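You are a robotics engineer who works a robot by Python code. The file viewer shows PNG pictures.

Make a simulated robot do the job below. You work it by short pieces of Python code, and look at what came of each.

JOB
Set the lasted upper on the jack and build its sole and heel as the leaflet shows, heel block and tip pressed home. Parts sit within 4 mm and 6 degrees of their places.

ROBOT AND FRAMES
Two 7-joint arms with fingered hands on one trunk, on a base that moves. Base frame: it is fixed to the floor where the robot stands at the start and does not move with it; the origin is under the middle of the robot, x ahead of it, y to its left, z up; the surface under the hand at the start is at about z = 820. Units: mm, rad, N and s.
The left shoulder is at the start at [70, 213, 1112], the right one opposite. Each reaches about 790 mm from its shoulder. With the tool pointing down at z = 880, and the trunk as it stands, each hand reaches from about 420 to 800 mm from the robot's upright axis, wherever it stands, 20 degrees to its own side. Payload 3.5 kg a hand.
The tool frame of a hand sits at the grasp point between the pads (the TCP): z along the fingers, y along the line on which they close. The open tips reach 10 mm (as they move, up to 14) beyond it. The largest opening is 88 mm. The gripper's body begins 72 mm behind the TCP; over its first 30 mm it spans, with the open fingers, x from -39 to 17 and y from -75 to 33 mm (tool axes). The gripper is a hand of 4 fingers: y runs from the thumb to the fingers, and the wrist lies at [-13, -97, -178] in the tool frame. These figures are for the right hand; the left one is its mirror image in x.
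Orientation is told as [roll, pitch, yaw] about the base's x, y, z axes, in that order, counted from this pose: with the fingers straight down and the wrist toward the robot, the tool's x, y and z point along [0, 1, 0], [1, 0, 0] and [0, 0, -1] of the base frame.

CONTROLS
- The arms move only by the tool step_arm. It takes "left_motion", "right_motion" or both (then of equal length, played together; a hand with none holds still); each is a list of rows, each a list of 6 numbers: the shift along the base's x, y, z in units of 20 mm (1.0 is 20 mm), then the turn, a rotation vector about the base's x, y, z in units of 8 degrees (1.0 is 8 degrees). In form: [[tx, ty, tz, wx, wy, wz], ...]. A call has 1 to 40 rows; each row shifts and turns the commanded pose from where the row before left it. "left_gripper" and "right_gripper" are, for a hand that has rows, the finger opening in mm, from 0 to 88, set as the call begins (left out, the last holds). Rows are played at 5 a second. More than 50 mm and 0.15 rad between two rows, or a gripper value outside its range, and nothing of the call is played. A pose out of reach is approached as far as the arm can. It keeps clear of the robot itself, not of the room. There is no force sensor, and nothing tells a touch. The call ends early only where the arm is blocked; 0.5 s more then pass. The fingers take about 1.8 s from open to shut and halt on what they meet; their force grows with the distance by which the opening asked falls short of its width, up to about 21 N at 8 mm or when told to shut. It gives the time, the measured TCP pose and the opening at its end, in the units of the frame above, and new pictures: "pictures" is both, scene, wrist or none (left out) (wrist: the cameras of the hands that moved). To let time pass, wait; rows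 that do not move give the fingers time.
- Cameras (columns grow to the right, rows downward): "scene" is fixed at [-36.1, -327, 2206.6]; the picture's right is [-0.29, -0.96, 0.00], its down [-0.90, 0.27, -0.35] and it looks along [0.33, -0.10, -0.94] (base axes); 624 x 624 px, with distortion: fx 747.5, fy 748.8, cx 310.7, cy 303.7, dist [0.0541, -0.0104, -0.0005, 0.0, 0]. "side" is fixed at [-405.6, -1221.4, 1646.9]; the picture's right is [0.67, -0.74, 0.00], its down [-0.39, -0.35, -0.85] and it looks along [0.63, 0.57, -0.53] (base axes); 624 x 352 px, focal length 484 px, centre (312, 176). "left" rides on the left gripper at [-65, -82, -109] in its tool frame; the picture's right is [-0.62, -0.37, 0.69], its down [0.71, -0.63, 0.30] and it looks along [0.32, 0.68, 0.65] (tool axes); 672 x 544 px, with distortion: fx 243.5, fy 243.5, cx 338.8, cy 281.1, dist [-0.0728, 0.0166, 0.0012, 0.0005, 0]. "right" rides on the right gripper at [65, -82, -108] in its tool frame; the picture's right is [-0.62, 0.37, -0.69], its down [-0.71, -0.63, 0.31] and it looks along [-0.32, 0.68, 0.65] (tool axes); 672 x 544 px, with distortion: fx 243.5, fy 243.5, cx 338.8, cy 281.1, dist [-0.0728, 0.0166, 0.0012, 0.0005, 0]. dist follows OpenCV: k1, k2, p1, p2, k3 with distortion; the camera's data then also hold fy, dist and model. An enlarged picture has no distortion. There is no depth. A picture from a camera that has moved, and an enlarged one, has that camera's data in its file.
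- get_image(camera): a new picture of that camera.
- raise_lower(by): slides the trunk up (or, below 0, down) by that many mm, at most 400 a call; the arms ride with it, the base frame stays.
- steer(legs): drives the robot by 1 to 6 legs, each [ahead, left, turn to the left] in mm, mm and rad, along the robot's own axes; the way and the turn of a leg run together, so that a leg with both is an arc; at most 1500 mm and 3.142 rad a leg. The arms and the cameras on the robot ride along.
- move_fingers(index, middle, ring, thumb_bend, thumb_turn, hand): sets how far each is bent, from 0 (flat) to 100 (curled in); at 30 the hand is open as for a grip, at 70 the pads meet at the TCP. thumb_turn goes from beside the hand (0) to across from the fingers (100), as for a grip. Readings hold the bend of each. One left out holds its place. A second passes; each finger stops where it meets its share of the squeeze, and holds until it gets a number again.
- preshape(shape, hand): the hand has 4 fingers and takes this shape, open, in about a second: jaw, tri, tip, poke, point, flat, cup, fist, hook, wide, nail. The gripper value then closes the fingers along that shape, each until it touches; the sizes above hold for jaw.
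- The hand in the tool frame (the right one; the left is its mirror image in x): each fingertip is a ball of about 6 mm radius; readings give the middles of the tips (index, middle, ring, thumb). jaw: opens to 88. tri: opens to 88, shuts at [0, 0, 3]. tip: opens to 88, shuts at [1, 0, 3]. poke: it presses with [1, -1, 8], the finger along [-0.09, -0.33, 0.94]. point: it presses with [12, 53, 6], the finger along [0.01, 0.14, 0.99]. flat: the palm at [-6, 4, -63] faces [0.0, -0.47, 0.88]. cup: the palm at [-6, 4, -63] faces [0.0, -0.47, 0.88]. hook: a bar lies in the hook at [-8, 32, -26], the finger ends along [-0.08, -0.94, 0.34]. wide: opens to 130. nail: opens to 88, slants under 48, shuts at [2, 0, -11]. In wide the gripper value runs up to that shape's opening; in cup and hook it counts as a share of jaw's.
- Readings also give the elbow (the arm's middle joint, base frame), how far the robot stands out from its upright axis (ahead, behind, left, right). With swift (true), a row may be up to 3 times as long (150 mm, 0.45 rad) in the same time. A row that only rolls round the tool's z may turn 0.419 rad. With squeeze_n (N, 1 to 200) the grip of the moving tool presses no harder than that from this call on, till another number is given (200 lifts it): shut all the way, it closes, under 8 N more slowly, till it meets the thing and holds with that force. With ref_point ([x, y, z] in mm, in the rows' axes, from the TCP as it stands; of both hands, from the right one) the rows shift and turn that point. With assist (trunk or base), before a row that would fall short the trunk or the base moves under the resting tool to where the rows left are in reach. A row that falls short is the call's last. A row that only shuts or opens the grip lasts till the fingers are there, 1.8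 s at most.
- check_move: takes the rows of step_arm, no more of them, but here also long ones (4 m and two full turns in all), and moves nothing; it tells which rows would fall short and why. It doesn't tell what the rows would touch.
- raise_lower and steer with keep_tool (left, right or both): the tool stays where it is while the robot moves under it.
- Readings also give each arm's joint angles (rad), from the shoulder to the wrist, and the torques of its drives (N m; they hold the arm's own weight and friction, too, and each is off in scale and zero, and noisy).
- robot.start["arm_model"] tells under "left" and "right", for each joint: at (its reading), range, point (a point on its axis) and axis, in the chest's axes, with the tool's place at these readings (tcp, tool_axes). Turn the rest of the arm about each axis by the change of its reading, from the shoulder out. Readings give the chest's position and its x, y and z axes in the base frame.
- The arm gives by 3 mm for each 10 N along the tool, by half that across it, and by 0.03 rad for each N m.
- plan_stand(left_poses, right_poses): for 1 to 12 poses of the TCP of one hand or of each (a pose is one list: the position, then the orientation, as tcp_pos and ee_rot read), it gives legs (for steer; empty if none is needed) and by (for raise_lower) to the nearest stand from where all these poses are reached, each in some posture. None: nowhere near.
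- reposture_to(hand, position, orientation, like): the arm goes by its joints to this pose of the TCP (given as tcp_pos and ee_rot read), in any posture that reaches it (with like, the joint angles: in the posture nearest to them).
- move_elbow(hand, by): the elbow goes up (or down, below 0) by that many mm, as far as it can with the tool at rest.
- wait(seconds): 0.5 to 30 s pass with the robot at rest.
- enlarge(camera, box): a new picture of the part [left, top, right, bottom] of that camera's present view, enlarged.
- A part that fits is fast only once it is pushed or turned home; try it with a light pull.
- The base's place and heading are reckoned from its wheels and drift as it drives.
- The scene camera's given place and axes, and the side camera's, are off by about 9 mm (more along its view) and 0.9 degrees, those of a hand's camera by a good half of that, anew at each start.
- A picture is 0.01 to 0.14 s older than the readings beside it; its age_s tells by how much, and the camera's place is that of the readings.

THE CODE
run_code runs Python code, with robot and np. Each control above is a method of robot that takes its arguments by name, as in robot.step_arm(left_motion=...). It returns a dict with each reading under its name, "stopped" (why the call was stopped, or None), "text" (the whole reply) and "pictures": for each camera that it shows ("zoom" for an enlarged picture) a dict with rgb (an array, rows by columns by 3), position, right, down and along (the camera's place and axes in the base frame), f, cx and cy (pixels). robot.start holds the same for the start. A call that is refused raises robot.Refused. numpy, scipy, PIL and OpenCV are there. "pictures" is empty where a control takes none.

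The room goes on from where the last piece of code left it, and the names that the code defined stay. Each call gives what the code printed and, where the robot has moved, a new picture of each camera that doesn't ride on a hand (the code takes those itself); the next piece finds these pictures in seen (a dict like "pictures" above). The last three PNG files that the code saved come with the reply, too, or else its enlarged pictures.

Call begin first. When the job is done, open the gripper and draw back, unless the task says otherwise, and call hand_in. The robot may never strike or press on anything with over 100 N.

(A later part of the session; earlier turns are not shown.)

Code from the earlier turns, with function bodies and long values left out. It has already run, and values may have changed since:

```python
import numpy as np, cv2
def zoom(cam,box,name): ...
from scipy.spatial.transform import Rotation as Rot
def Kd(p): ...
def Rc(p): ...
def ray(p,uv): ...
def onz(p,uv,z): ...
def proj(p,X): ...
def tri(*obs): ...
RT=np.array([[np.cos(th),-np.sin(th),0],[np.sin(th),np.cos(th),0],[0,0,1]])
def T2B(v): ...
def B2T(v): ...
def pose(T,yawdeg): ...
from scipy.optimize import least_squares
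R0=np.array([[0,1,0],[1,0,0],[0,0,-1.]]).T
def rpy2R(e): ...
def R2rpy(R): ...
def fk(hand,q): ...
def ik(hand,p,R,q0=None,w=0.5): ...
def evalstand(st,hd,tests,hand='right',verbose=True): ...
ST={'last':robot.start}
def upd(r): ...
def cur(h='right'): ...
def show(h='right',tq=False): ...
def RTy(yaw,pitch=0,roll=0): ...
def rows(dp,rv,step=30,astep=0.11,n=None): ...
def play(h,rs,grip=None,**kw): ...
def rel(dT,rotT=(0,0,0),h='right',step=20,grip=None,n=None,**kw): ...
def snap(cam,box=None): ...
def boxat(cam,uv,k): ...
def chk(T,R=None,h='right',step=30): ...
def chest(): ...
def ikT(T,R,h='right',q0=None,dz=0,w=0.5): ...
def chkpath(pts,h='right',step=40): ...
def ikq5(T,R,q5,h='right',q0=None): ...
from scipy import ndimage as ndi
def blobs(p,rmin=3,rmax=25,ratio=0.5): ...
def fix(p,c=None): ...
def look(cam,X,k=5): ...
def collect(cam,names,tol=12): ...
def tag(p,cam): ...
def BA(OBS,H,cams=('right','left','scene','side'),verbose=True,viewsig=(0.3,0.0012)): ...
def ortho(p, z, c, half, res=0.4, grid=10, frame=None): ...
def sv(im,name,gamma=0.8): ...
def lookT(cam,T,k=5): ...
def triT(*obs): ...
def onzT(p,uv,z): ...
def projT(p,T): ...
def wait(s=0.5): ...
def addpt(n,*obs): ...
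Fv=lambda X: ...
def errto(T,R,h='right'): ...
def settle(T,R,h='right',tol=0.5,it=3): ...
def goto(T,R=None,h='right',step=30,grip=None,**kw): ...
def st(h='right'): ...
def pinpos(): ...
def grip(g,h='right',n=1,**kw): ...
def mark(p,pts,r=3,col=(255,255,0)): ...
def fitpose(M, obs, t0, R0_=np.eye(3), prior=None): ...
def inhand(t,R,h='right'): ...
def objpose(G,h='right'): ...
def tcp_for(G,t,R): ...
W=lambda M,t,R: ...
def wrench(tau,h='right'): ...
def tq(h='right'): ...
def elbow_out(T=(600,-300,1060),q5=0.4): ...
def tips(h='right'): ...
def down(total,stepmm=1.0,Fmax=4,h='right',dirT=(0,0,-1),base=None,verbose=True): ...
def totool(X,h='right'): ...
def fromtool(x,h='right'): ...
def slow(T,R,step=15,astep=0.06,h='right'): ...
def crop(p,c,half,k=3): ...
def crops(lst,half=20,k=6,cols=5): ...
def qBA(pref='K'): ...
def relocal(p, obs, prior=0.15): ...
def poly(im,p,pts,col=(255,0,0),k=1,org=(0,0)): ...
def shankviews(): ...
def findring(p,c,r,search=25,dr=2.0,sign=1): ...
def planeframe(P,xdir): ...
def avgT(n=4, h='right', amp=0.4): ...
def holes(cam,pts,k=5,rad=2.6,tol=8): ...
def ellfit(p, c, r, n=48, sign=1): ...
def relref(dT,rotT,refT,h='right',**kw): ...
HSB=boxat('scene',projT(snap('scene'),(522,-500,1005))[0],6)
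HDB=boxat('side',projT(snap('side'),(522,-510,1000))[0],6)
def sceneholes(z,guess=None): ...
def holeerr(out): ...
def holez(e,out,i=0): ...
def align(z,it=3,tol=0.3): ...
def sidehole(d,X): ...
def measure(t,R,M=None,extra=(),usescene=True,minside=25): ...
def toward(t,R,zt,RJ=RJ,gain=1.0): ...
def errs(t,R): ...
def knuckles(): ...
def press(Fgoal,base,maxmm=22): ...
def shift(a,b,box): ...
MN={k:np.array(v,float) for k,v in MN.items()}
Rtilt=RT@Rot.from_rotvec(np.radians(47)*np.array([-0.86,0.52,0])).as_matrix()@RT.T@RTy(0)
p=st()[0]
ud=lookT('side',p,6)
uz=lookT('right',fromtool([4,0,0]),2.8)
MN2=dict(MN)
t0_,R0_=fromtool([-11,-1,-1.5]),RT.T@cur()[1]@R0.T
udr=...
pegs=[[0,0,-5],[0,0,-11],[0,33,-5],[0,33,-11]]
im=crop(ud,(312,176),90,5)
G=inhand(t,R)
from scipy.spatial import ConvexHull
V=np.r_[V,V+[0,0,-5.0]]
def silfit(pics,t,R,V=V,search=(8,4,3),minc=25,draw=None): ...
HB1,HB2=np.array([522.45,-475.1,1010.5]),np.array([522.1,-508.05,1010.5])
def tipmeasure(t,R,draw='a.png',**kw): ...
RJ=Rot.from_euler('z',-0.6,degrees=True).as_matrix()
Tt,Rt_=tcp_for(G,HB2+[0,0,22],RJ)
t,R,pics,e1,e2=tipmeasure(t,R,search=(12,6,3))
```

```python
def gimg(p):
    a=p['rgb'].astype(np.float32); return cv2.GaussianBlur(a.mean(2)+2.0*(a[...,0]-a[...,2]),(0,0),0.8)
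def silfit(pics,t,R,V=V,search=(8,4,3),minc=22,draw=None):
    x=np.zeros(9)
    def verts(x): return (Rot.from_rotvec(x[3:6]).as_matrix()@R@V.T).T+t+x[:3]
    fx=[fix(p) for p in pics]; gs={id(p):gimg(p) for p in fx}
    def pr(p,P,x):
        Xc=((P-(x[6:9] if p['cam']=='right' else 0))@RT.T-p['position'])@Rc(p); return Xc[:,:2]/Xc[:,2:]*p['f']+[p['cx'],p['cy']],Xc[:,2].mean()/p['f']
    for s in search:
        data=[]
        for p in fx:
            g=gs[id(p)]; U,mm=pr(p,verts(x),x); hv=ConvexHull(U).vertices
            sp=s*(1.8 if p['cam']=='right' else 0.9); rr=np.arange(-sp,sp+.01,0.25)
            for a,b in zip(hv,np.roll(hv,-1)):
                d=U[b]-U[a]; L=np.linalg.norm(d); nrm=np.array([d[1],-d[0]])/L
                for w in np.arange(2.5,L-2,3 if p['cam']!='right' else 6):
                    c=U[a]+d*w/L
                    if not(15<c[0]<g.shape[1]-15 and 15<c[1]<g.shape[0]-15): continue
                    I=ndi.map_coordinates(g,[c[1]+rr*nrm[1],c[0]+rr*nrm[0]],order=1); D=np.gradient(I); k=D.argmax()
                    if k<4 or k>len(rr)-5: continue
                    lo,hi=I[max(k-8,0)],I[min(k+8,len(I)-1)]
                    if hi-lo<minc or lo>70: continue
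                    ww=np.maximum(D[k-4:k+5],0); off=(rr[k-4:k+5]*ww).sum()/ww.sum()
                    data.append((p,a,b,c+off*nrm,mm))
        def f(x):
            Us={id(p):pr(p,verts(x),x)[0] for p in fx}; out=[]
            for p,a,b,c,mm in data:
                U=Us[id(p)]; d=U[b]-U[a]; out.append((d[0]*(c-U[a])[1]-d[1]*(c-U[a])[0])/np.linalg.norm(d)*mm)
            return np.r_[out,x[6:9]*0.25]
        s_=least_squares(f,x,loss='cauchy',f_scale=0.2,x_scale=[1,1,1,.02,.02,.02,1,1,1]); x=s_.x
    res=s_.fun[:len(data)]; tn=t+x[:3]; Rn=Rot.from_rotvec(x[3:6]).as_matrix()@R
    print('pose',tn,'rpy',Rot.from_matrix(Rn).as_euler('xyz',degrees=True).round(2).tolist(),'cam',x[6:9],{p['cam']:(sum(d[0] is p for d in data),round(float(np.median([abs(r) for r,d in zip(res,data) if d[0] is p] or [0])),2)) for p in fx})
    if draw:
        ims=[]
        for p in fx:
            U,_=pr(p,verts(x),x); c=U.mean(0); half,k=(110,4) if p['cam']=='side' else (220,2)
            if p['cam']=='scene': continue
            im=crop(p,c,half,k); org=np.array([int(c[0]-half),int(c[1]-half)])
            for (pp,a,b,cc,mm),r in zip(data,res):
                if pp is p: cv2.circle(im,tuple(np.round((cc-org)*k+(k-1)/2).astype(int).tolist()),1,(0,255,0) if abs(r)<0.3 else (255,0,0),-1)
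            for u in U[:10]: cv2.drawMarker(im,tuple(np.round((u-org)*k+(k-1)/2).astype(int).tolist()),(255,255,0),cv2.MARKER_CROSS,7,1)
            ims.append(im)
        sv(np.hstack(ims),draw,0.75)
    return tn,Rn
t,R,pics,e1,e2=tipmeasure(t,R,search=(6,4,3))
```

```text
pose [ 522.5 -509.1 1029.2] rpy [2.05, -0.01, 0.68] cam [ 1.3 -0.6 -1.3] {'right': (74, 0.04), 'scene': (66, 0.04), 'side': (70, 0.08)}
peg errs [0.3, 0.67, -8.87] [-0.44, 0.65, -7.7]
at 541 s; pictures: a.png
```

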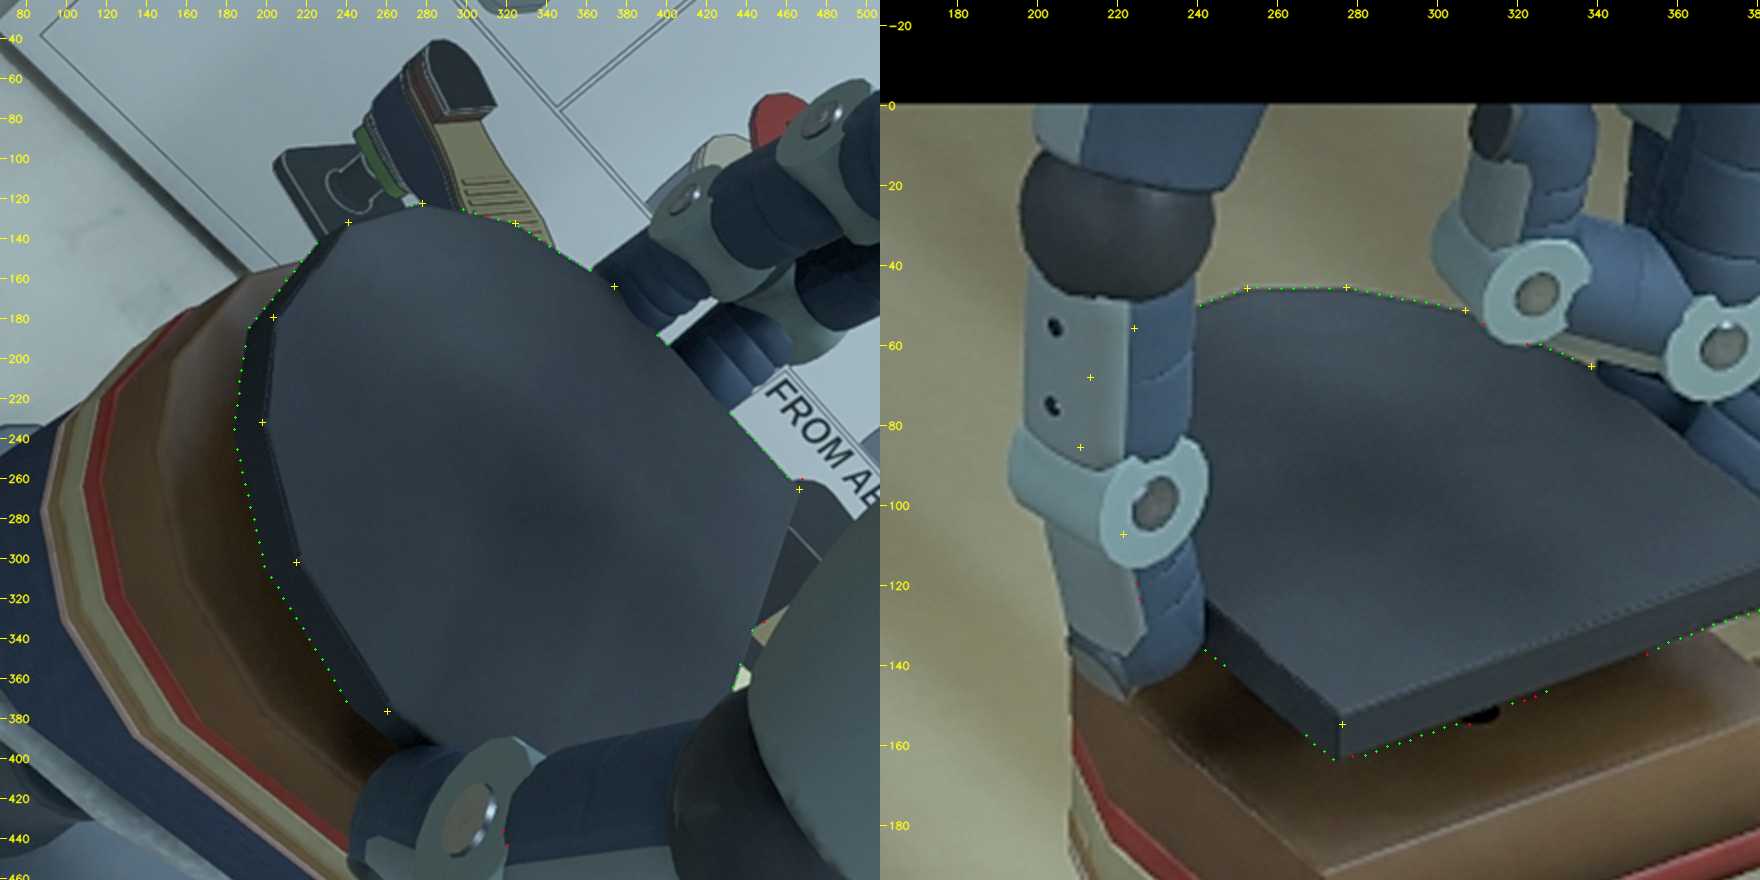

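```python
mid=t+R@[0,16.5,-11]; tg=(HB1+HB2)/2+[0,0,2.5]
relref((tg[0]-mid[0],tg[1]-mid[1],0),(-1.7,0,-1.25),mid,n=2); rel((0,0,tg[2]-mid[2]),step=2); wait()
R=Rot.from_euler('xyz',[0.3,0,-0.6],degrees=True).as_matrix(); t=tg-R@[0,16.5,-11]
for k in range(4):
    t,R,pics,e1,e2=tipmeasure(t,R,search=(7,4,3)); d=(e1+e2)/2
    if np.linalg.norm(d)<0.35 or k==3: break
    rel((d[0],d[1],0)); wait(); t=t+[d[0],d[1],0]
show()
sv(crop(pics[2],(310,160),110,4),'b.png',0.7)
```

```text
pose [ 522.2 -508.2 1024. ] rpy [0.46, -0.45, -1.5] cam [ 0.4 -0.3 -0.2] {'right': (76, 0.06), 'scene': (56, 0.03), 'side': (85, 0.09)}
peg errs [-0.71, 0.12, -2.79] [-0.2, 0.11, -2.53]
pose [ 522.2 -508.4 1024.1] rpy [0.43, -0.5, -1.22] cam [ 0.4 -0.3 -0.3] {'right': (75, 0.05), 'scene': (57, 0.03), 'side': (86, 0.1)}
peg errs [-0.58, 0.29, -2.83] [-0.23, 0.28, -2.58]
pose [ 521.6 -508.1 1023.2] rpy [0.46, -0.33, -0.69] cam [ 2.2 -1.5 -1.3] {'right': (77, 0.05), 'scene': (54, 0.04), 'side': (85, 0.1)}
peg errs [0.43, -0.04, -1.98] [0.47, -0.05, -1.72]
pose [ 522.7 -507.4 1024.5] rpy [0.49, -0.04, -1.12] cam [ 1.2 -0.5 -0.4] {'right': (73, 0.07), 'scene': (53, 0.04), 'side': (83, 0.12)}
peg errs [-0.9, -0.76, -3.28] [-0.6, -0.77, -3.0]
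right T [ 524.6 -495.3 1022.8] rpyT [-0.3 -0.7 -1.9] gap 52.9 q [2.68, 0.36, -0.94, 2.06, -0.61, 0.01, -0.6] t 545.7
at 546 s; pictures: scene, side, a.png, b.png
```

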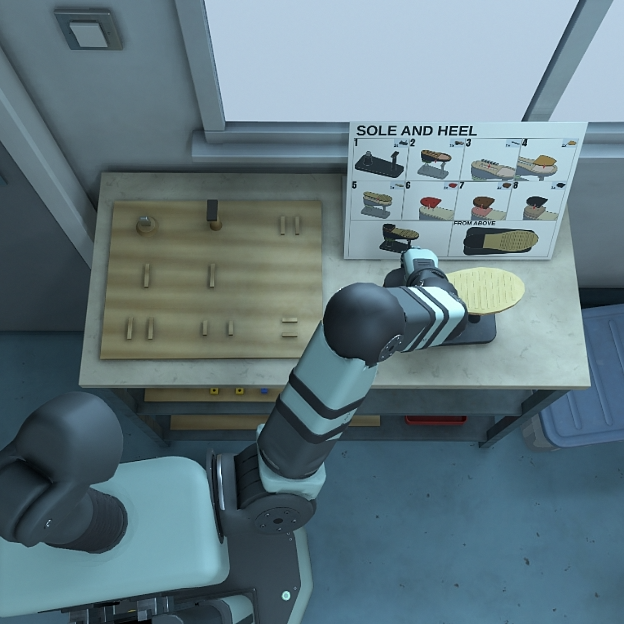

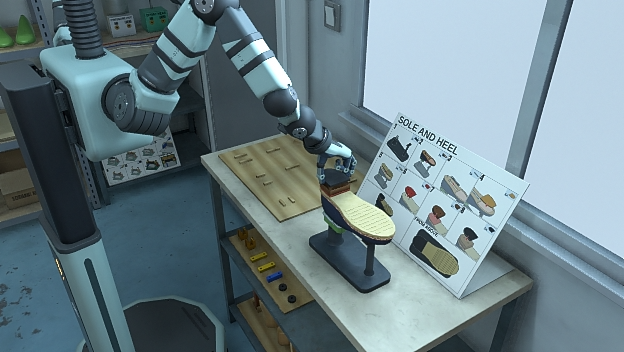

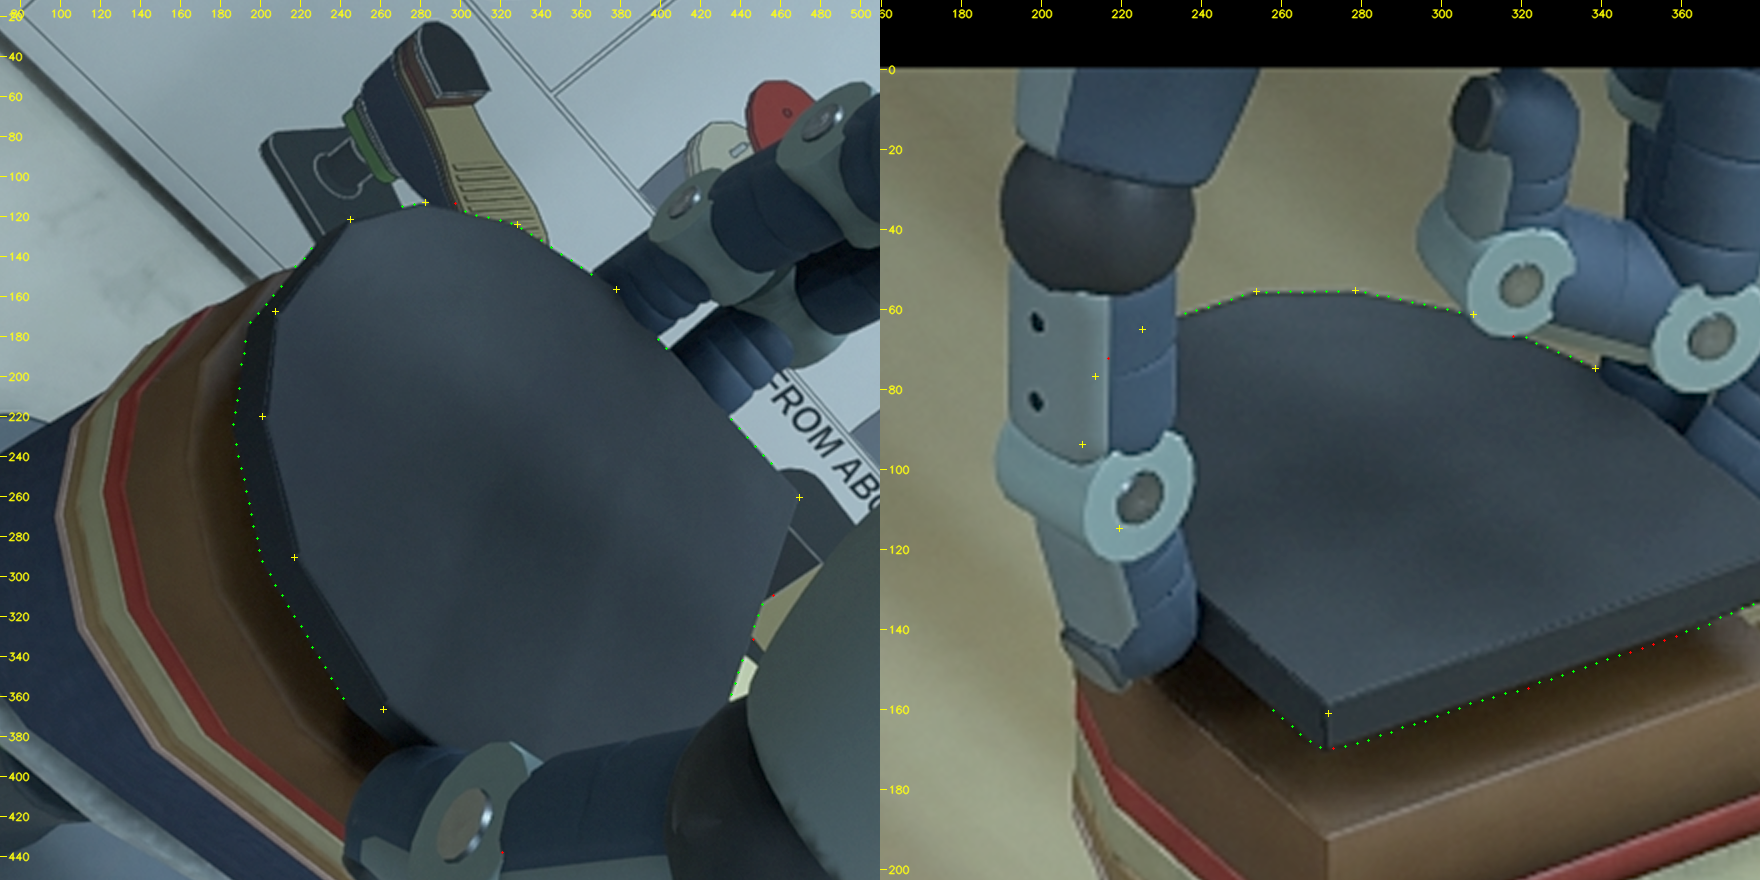

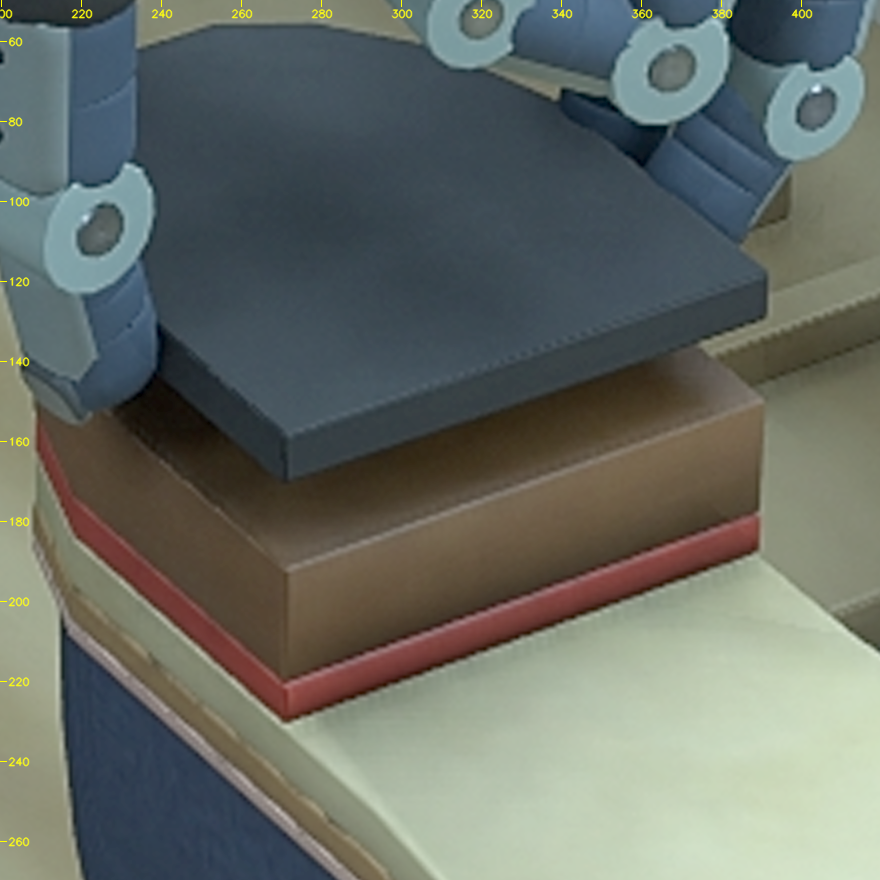

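```python
V=np.array(list(MN.values())); V=np.r_[V,V+[0,0,-5.8]]
rel((-0.55,-0.55,-1.5)); t0=tq(); t=t+[-0.55,-0.55,-1.0]
t,R,pics,e1,e2=tipmeasure(t,R,V=V,search=(7,4,3),draw=None)
d=(e1+e2)/2
if np.linalg.norm(d)<1.0:
    rel((d[0]*0.6,d[1]*0.6,-1)); n=down(11,1.0,7,base=t0); print(n)
sd=fix(snap('side',HDB)); sv(crop(sd,(310,160),110,4),'b.png',0.7); sv(lookT('right',HB2+[0,18,5],2.8),'a.png',0.7); show()
```

```text
pose [ 521.9 -507.7 1024.2] rpy [-0.03, 0.43, -1.13] cam [ 1.   0.5 -0.2] {'right': (78, 0.04), 'scene': (56, 0.04), 'side': (85, 0.08)}
peg errs [-0.02, -0.32, -2.68] [0.29, -0.32, -2.69]
0 [ 522.6 -496.7 1021.8] exp 1021.3 F [1.1 0.2 0.9]
1 [ 523.1 -497.8 1021. ] exp 1020.3 F [ 1.7 -0.1  1.5]
2 [ 522.7 -498.  1019. ] exp 1019.3 F [1.1 0.1 3.5]
3 [ 522.6 -497.9 1018.8] exp 1018.3 F [ 2.1 -0.   2.6]
4 [ 522.8 -498.  1018.6] exp 1017.3 F [0.7 0.1 4.8]
5 [ 523.5 -497.  1018.8] exp 1016.3 F [-0.   0.2  7.6]
6
right T [ 523.5 -497.  1018.8] rpyT [-0.1 -0.8 -1.7] gap 52.6 q [2.67, 0.38, -0.94, 2.06, -0.61, 0.03, -0.61] t 549.4
at 549 s; pictures: scene, side, b.png, a.png
```

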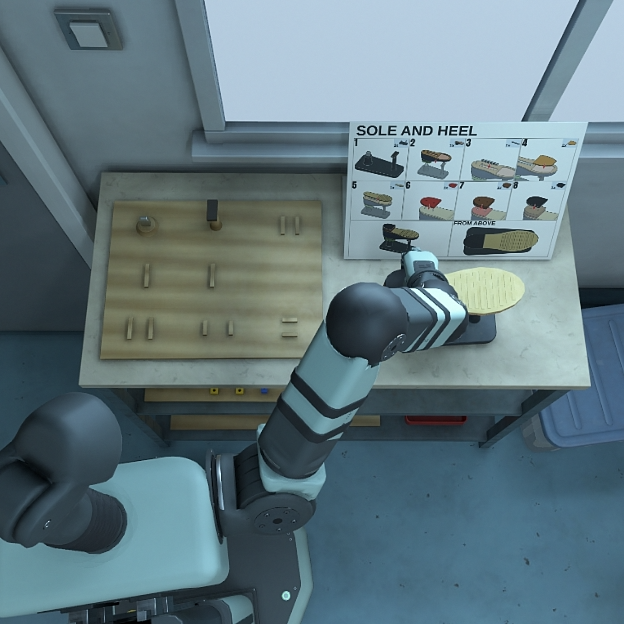

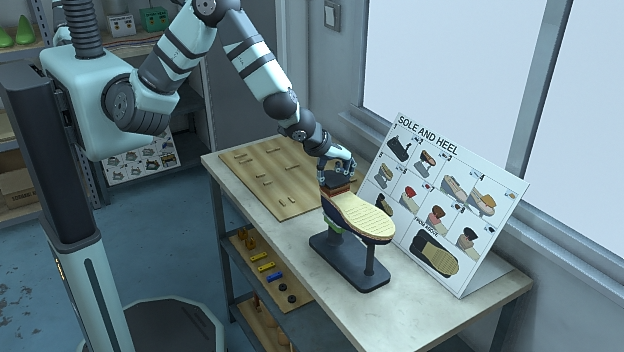

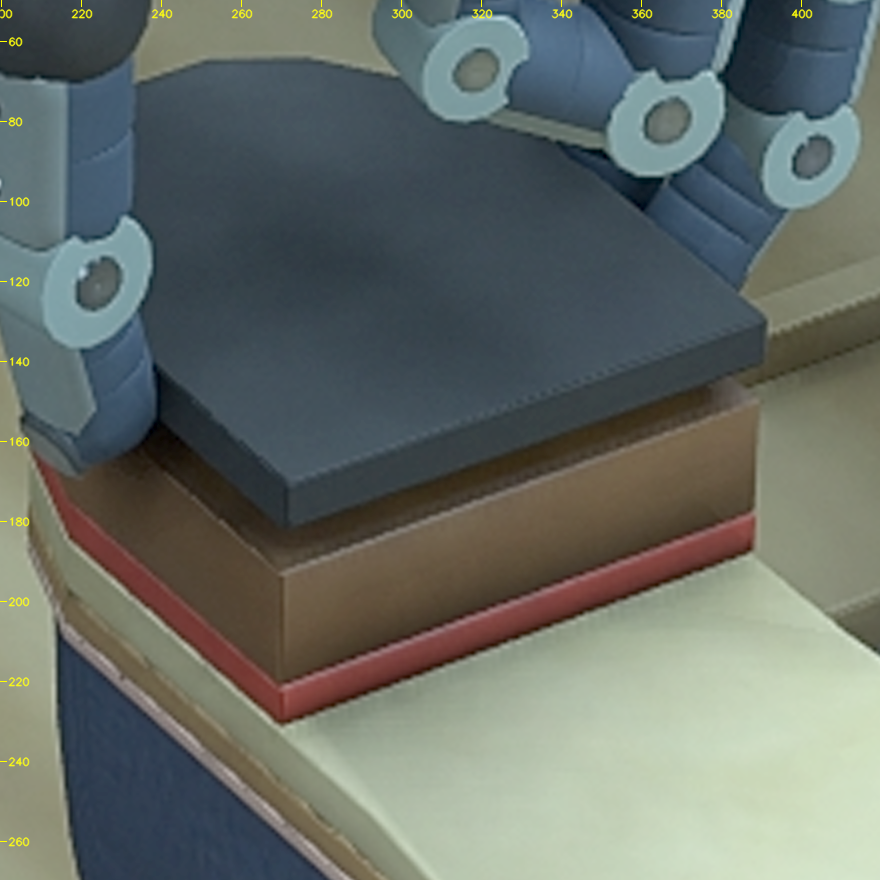

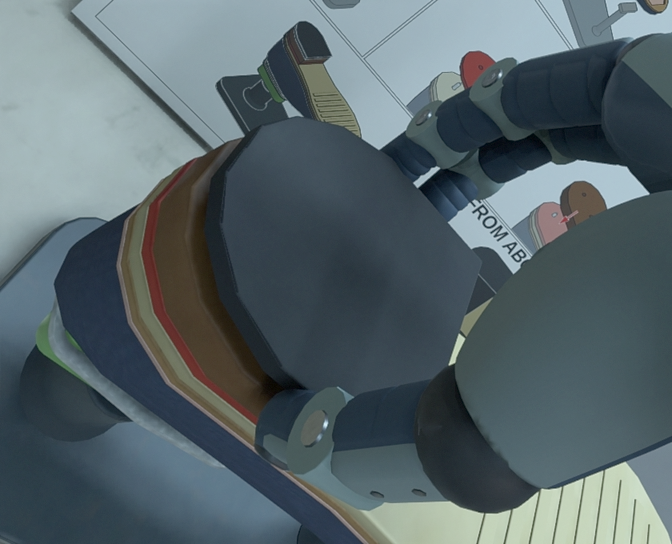

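```python
t=t+[0,0,-3.5]
t,R,pics,e1,e2=tipmeasure(t,R,V=V,search=(7,4,3),draw=None)
tc,Rc_=t.copy(),R.copy(); picsc=pics
rel((0,0,4),step=1); wait(); t=t+[0,0,1]
t,R,pics,e1,e2=tipmeasure(t,R,V=V,search=(7,4,3),draw=None); show()
Vt=np.array(list(MN.values()))
def overlay(p,t,R,c,half,k,cam=None):
    im=crop(p,c,half,k); org=np.array([int(c[0]-half),int(c[1]-half)]); sh=0 if cam is None else -np.array(cam)
    for pts,col in ((W(Vt+[0,0,-5.8],t,R),(255,255,0)),(W(Vt,HB2,RJ),(0,255,255)),(W(Vt,HB2-[0,0,14],RJ),(255,255,255))):
        for u in projT(p,pts+sh): cv2.drawMarker(im,tuple(np.round((u-org)*k+(k-1)/2).astype(int).tolist()),col,cv2.MARKER_CROSS,9,1)
    return im
sv(overlay(pics[0],t,R,(230,260),160,3),'a.png',0.6); sv(overlay(pics[1],t,R,(230,290),100,4),'b.png',0.6); sv(overlay(pics[2],t,R,(305,160),110,4),'c.png',0.6)
```

```text
pose [ 521.7 -508.6 1020.9] rpy [1.1, 0.39, -0.68] cam [-0.1 -0.3  0.2] {'right': (77, 0.05), 'scene': (54, 0.05), 'side': (82, 0.07)}
peg errs [0.4, 0.38, -0.04] [0.45, 0.37, 0.6]
pose [ 521.2 -508.7 1020.8] rpy [1.19, 0.24, -0.5] cam [ 0.5  0.2 -0. ] {'right': (80, 0.04), 'scene': (50, 0.05), 'side': (87, 0.05)}
peg errs [0.96, 0.42, -0.02] [0.9, 0.41, 0.67]
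right T [ 522.  -498.2 1020.5] rpyT [-0.1 -0.7 -1.7] gap 52.6 q [2.68, 0.38, -0.95, 2.06, -0.61, 0.02, -0.61] t 550.9
at 551 s; pictures: scene, side, a.png, b.png, c.png
```

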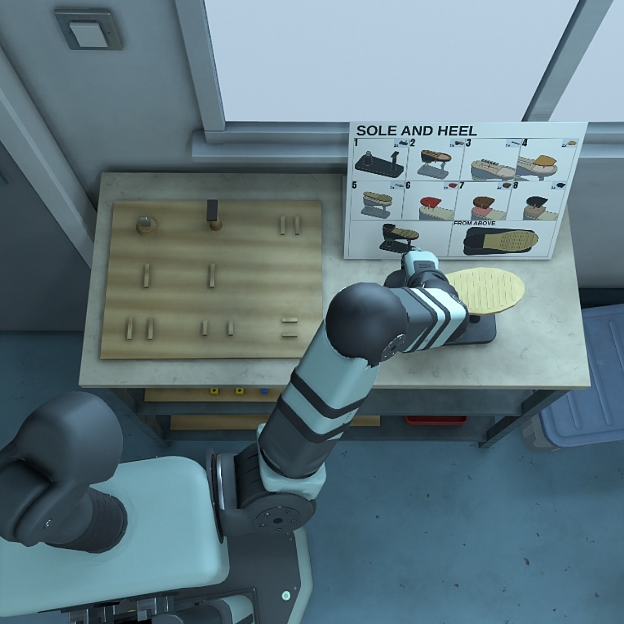

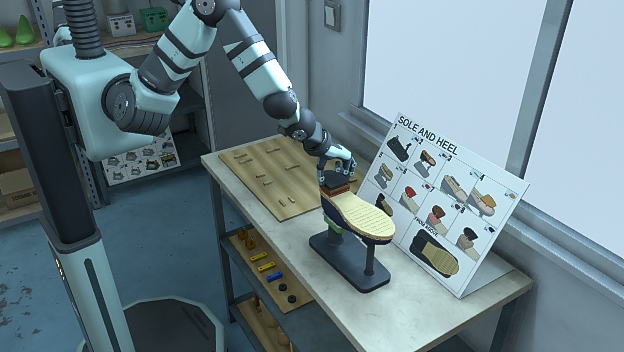

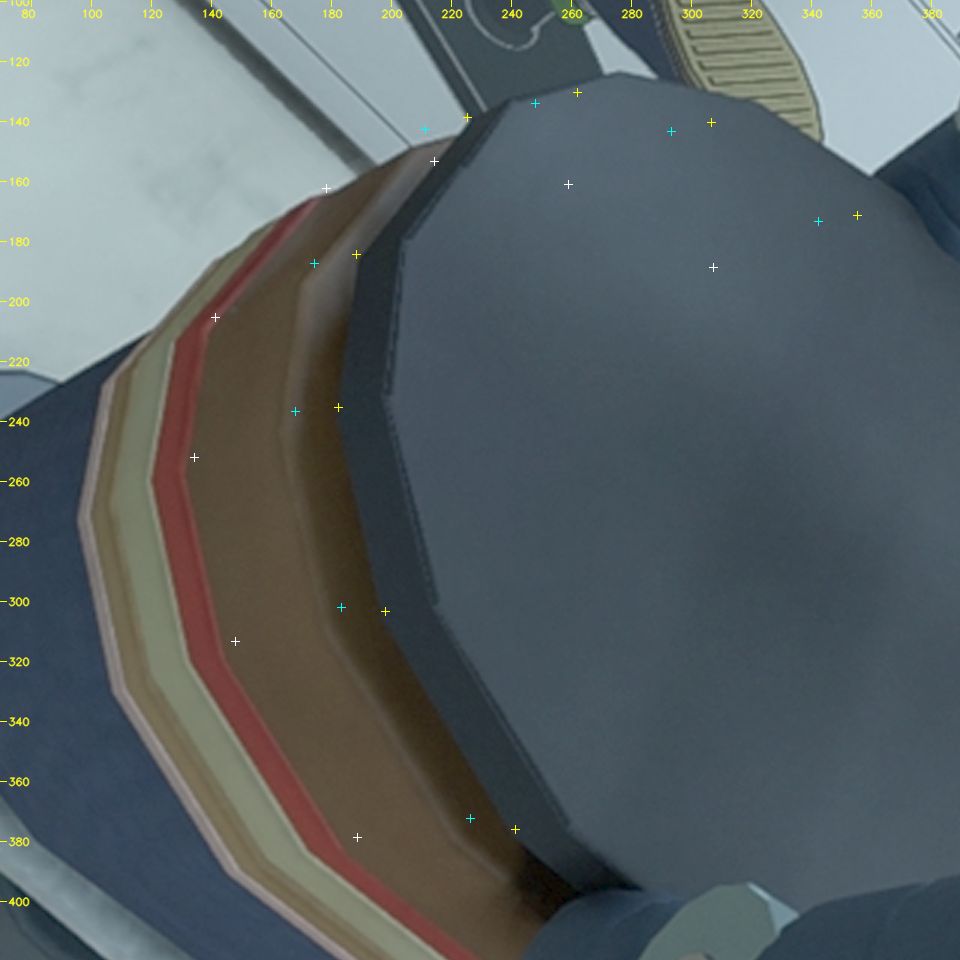

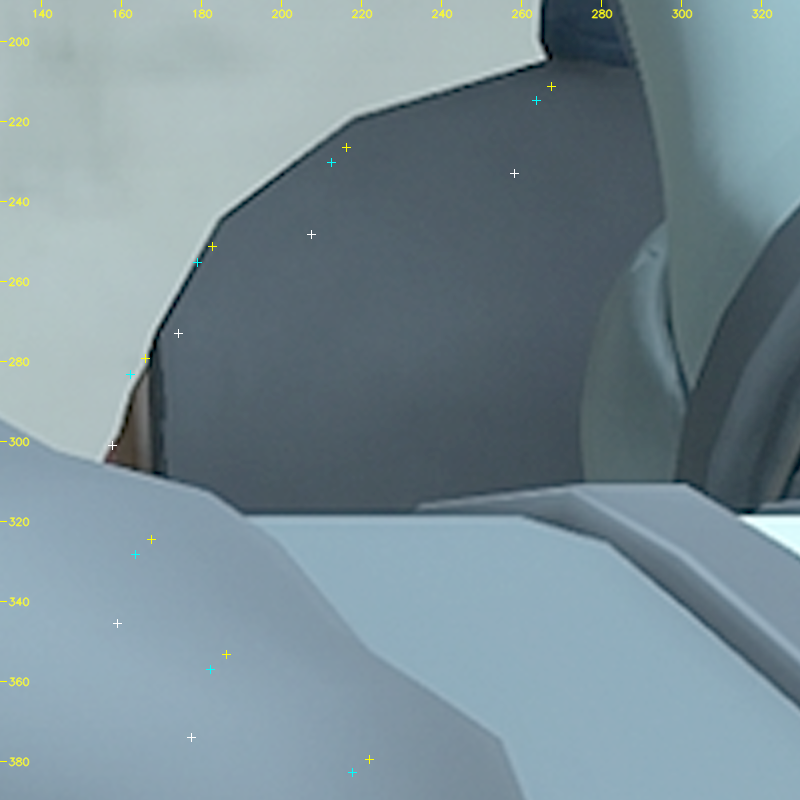

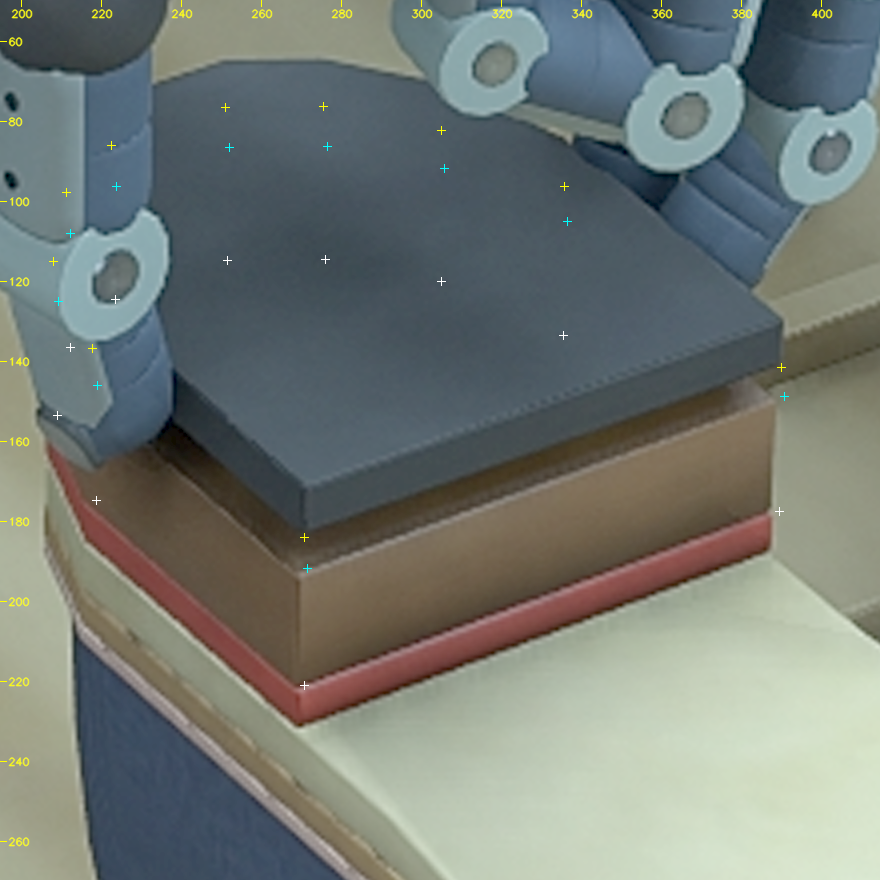

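```python
ref=fix(snap('side',HDB))
def state(tag):
    b=fix(snap('side',HDB)); print(tag,st()[0],'F',wrench(tq()-t0),'tipfront',np.round(shift(ref,b,(258,160,300,186)),1),'tipheel',np.round(shift(ref,b,(238,55,290,78)),1),'shoe',np.round(shift(ref,b,(255,212,330,245)),1)); return b
rel((0,0,-2.5),step=1); state('load')
prev=np.zeros(2)
for an in (180,135,90,45,0,-45,-90,-135,-180):
    c=1.2*np.array([np.cos(np.radians(an)),np.sin(np.radians(an))]); rel((*(c-prev),0)); prev=c; b=state(an)
rel((*(-prev),0)); b=state('centre')
sv(crop(b,(310,160),110,4),'b.png',0.7)
```

```text
load [ 524.7 -498.1 1018.9] F [0.5 0.2 3.9] tipfront [ 2. -1.] tipheel [ 2.2 -0.5] shoe [ 1.7 -0.9]
180 [ 521.8 -497.3 1018.8] F [2.4 0.1 2. ] tipfront [ 1.1 -0.4] tipheel [ 1.1 -0.2] shoe [ 1.  -0.5]
135 [ 522.2 -496.9 1018.7] F [ 1.7 -0.5  3.4] tipfront [ 1.4 -0.7] tipheel [ 1.3 -0.2] shoe [ 1.3 -0.6]
90 [ 522.7 -496.9 1020.6] F [ 1.9 -0.9  3.1] tipfront [ 1.4 -0.8] tipheel [ 1.4 -0.3] shoe [ 1.4 -0.7]
45 [ 522.8 -496.8 1020.6] F [ 0.9 -1.1  3.9] tipfront [ 1.9 -1. ] tipheel [ 1.7 -0.3] shoe [ 1.7 -0.9]
0 [ 523.  -497.2 1020.6] F [ 1.2 -0.   2.4] tipfront [ 2.3 -1.2] tipheel [ 2.2 -0.6] shoe [ 1.9 -1. ]
-45 [ 523.  -497.1 1020.6] F [ 0.3 -0.   3.4] tipfront [ 2.3 -1.2] tipheel [ 2.3 -0.6] shoe [ 2.  -1.1]
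-90 [ 522.8 -497.3 1020.6] F [1.4 0.3 2.5] tipfront [ 2.3 -1.2] tipheel [ 2.2 -0.6] shoe [ 2.  -1.1]
-135 [ 522.8 -497.3 1020.6] F [2.1 0.2 2.1] tipfront [ 2. -1.] tipheel [ 1.8 -0.4] shoe [ 1.8 -0.9]
-180 [ 522.6 -497.2 1018.9] F [ 2.8 -0.9  2.1] tipfront [ 0.6 -0.2] tipheel [ 0.5 -0. ] shoe [ 0.5 -0.3]
centre [ 522.9 -497.4 1019.3] F [0.7 0.3 3.2] tipfront [-0.1  0. ] tipheel [-0.3  0.2] shoe [-0.2  0.1]
at 556 s; pictures: scene, side, b.png
```

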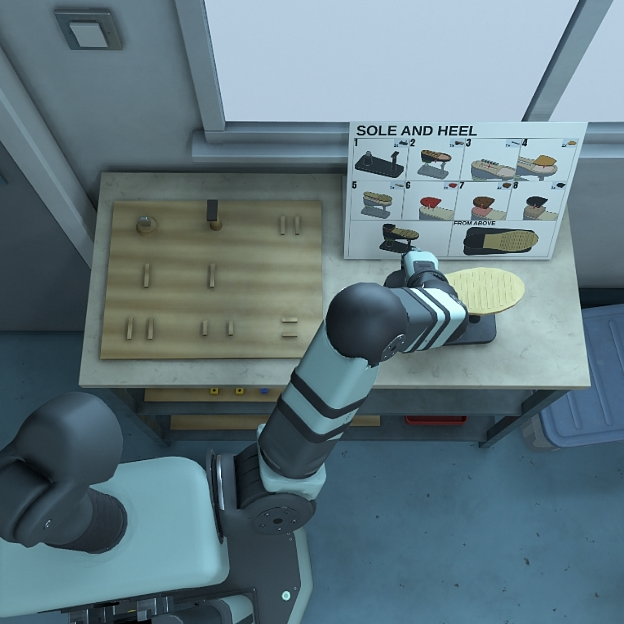

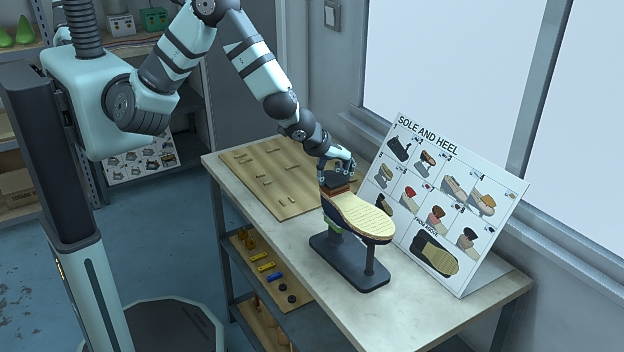

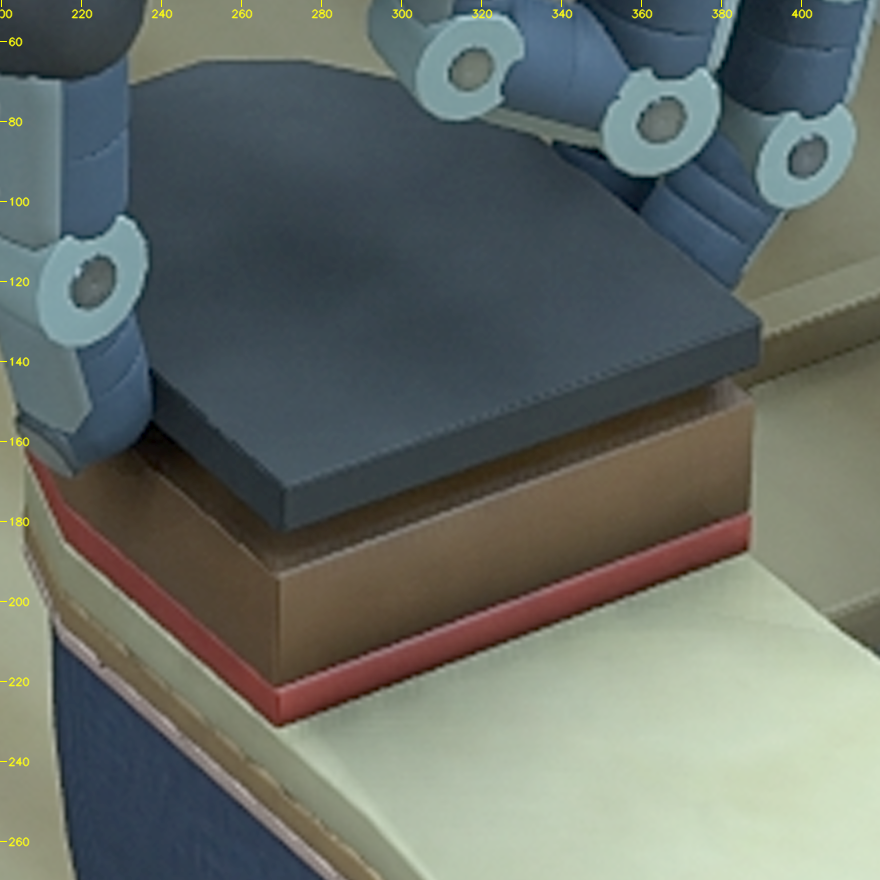

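```python
print(HSB,HDB)
show()
tips()
sv(crop(fix(snap('side',HDB)),(310,160),110,4),'b.png',0.7)
sv(fix(snap('scene',HSB)),'a.png',0.7) if False else None
```

```text
[np.float64(357.3797853176161), np.float64(235.33518359735575), np.float64(461.3797853176161), np.float64(339.33518359735575)] [np.float64(284.89524675837873), np.float64(159.0503464646874), np.float64(388.89524675837873), np.float64(217.71701313135407)]
right T [ 522.9 -497.4 1019.3] rpyT [ 0.1 -0.7 -1.8] gap 52.8 q [2.68, 0.38, -0.94, 2.06, -0.61, 0.02, -0.61] t 556.1
at 556 s; pictures: b.png
```

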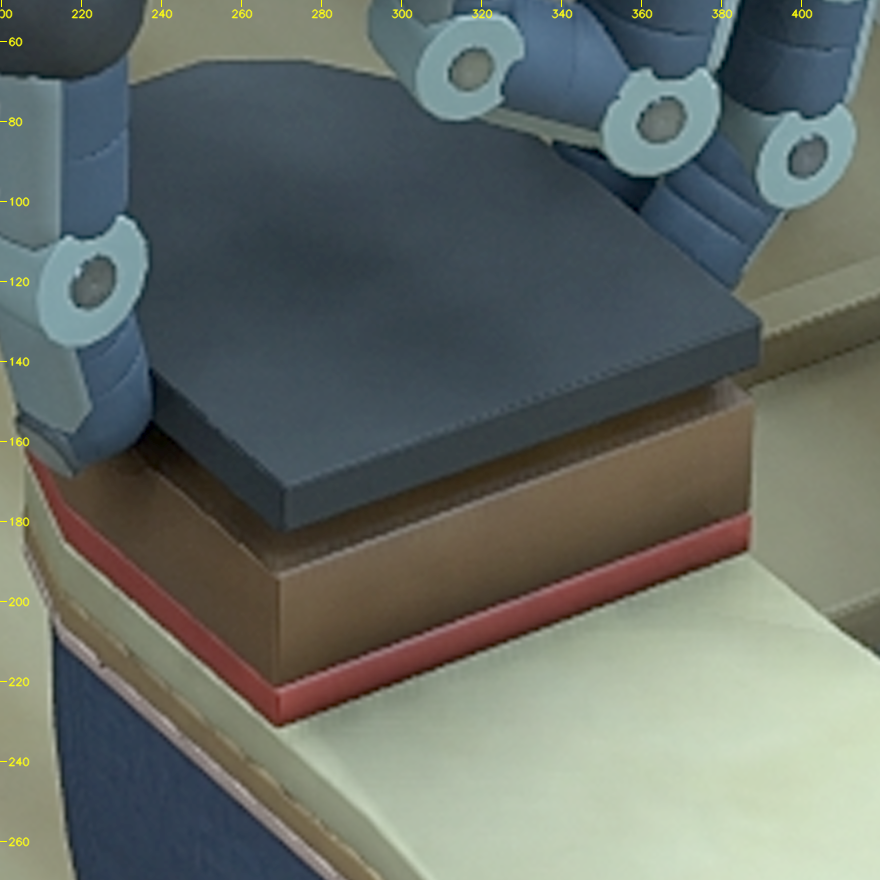

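```python
print(tips().round(1)); print(t,R.round(3))
p=lookT('right',t+[0,18,-5],2.8); sv(p,'a.png',0.6)
p2=fix(snap('scene',HSB)); sv(p2,'b.png',0.7)
print(wrench(tq()-t0))
```

```text
[[ 554.9 -492.  1016.8]
 [ 555.1 -505.7 1015.9]
 [ 518.1 -520.  1074. ]
 [ 489.2 -496.7 1016.3]]
[ 521.2 -508.7 1020.8] [[ 1.  0.  0.]
 [-0.  1. -0.]
 [-0.  0.  1.]]
[0.7 0.3 3.2]
at 556 s; pictures: a.png, b.png
```

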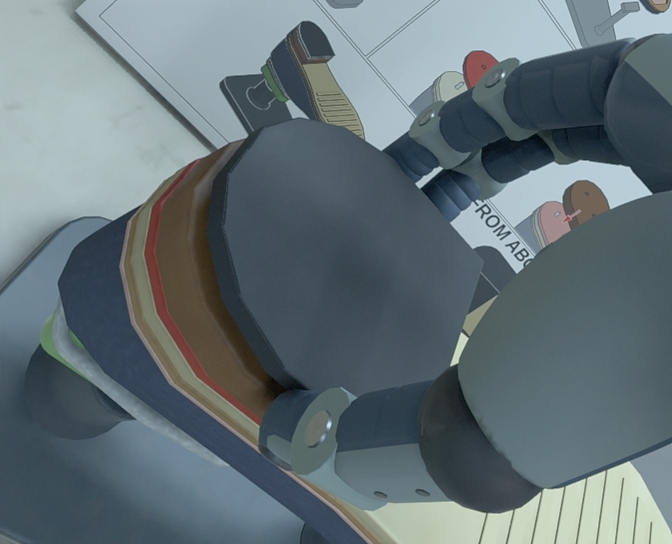

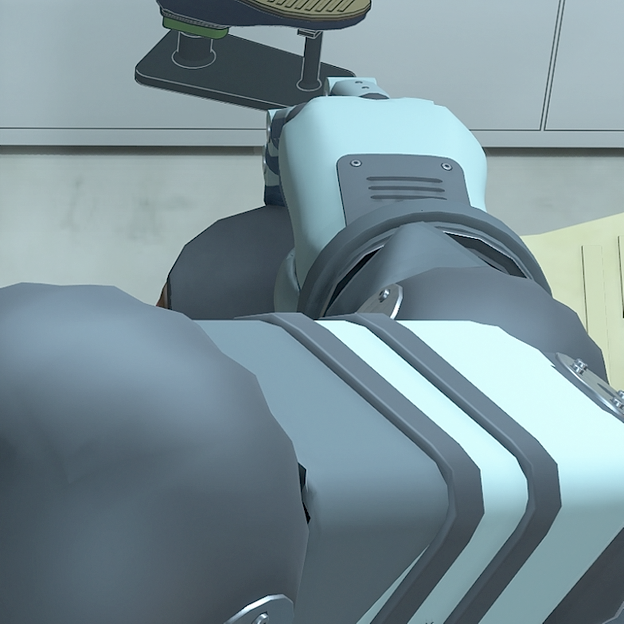

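```python
print(T2B([1,0,0]),T2B([0,1,0]))
b0=state('start')
for i in range(4):
    rel((0,0,1),step=1); b=state('up%d'%i)
sv(crop(b,(310,160),110,4),'b.png',0.7)
```

```text
[ 1.  -0.3  0. ] [0.3 1.  0. ]
start [ 522.9 -497.4 1019.3] F [0.7 0.3 3.2] tipfront [-0.  0.] tipheel [-0.4  0.2] shoe [-0.2  0.1]
up0 [ 523.  -497.3 1019.2] F [ 1.6 -0.1  2.5] tipfront [ 0.4 -0.2] tipheel [0.2 0.1] shoe [ 0.3 -0.2]
up1 [ 522.5 -497.9 1019.5] F [ 1.8  0.3 -0.4] tipfront [ 0.2 -0.1] tipheel [0.3 0. ] shoe [ 0.2 -0.2]
up2 [ 523.3 -497.5 1021.7] F [ 2.8  0.8 -3.4] tipfront [ 0.1 -1. ] tipheel [ 0.6 -0.3] shoe [ 0.1 -0. ]
up3 [ 523.5 -497.4 1021.7] F [ 0.7 -0.4  1.1] tipfront [ 2.3 -4.4] tipheel [ 3.3 -1.9] shoe [ 0.9 -0.5]
at 559 s; pictures: scene, side, b.png
```

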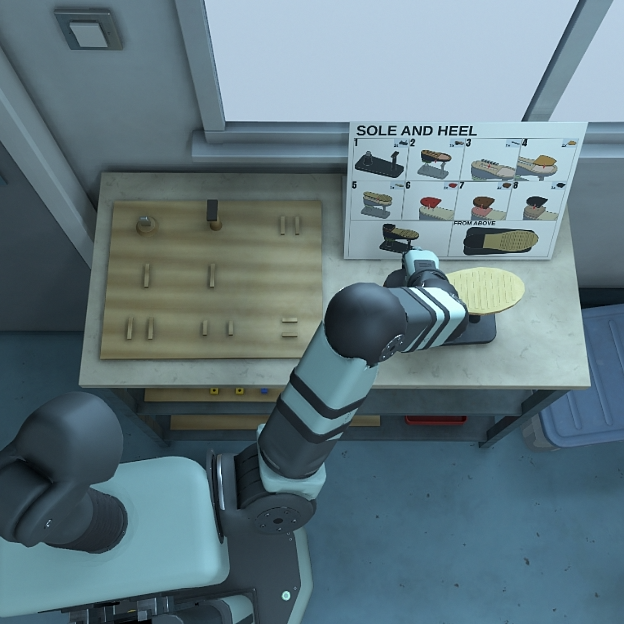

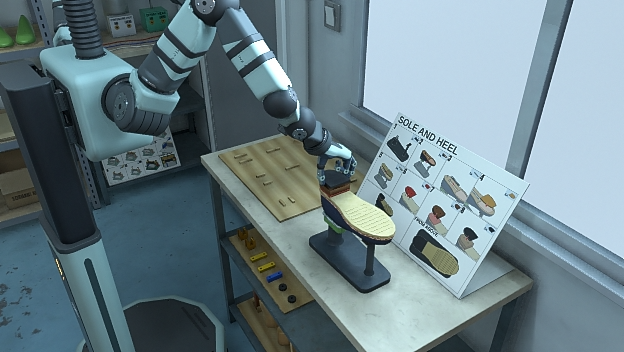

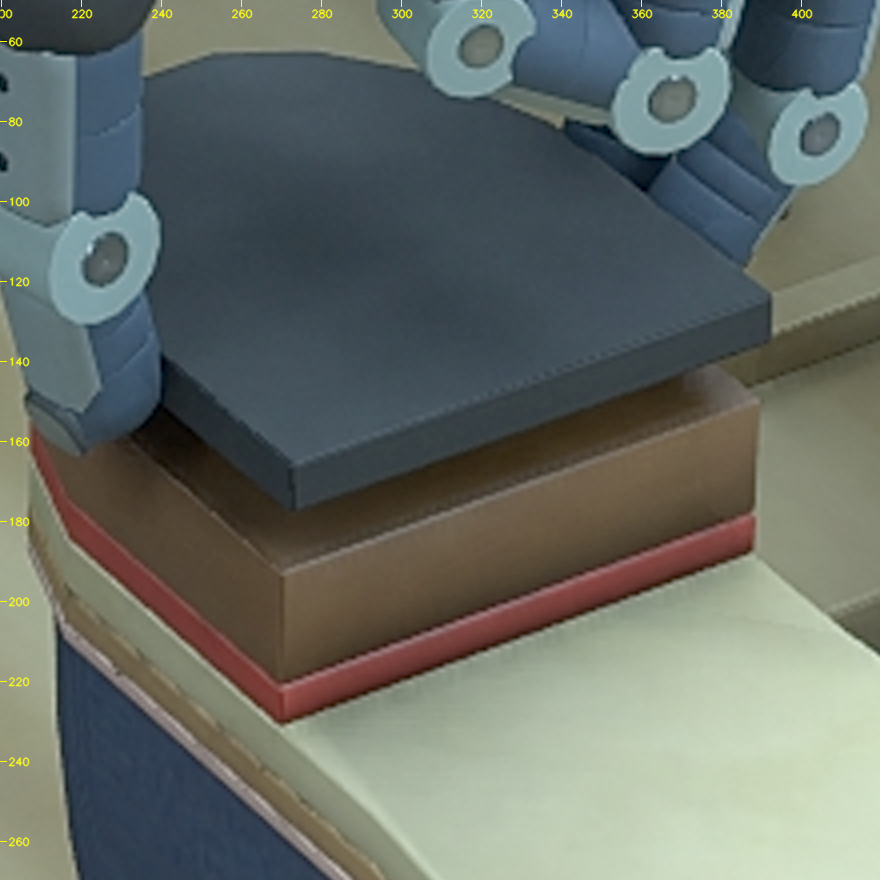

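```python
t,R,pics,e1,e2=tipmeasure(t+[0.8,0,2.2],R,V=V,search=(5,3,2),draw='a.png')
print(t,e1,e2,avgT())
sv(pics[0],'b.png',0.6)
```

```text
pose [ 521.7 -509.4 1023.4] rpy [-0.44, -0.04, -0.73] cam [0.1 0.4 0.3] {'right': (77, 0.04), 'scene': (54, 0.05), 'side': (80, 0.08)}
peg errs [0.36, 1.47, -1.6] [0.44, 1.47, -1.86]
[ 521.7 -509.4 1023.4] [0.4 1.5] [0.4 1.5] [ 523.1 -497.7 1021.8]
at 561 s; pictures: scene, side, a.png, b.png
```

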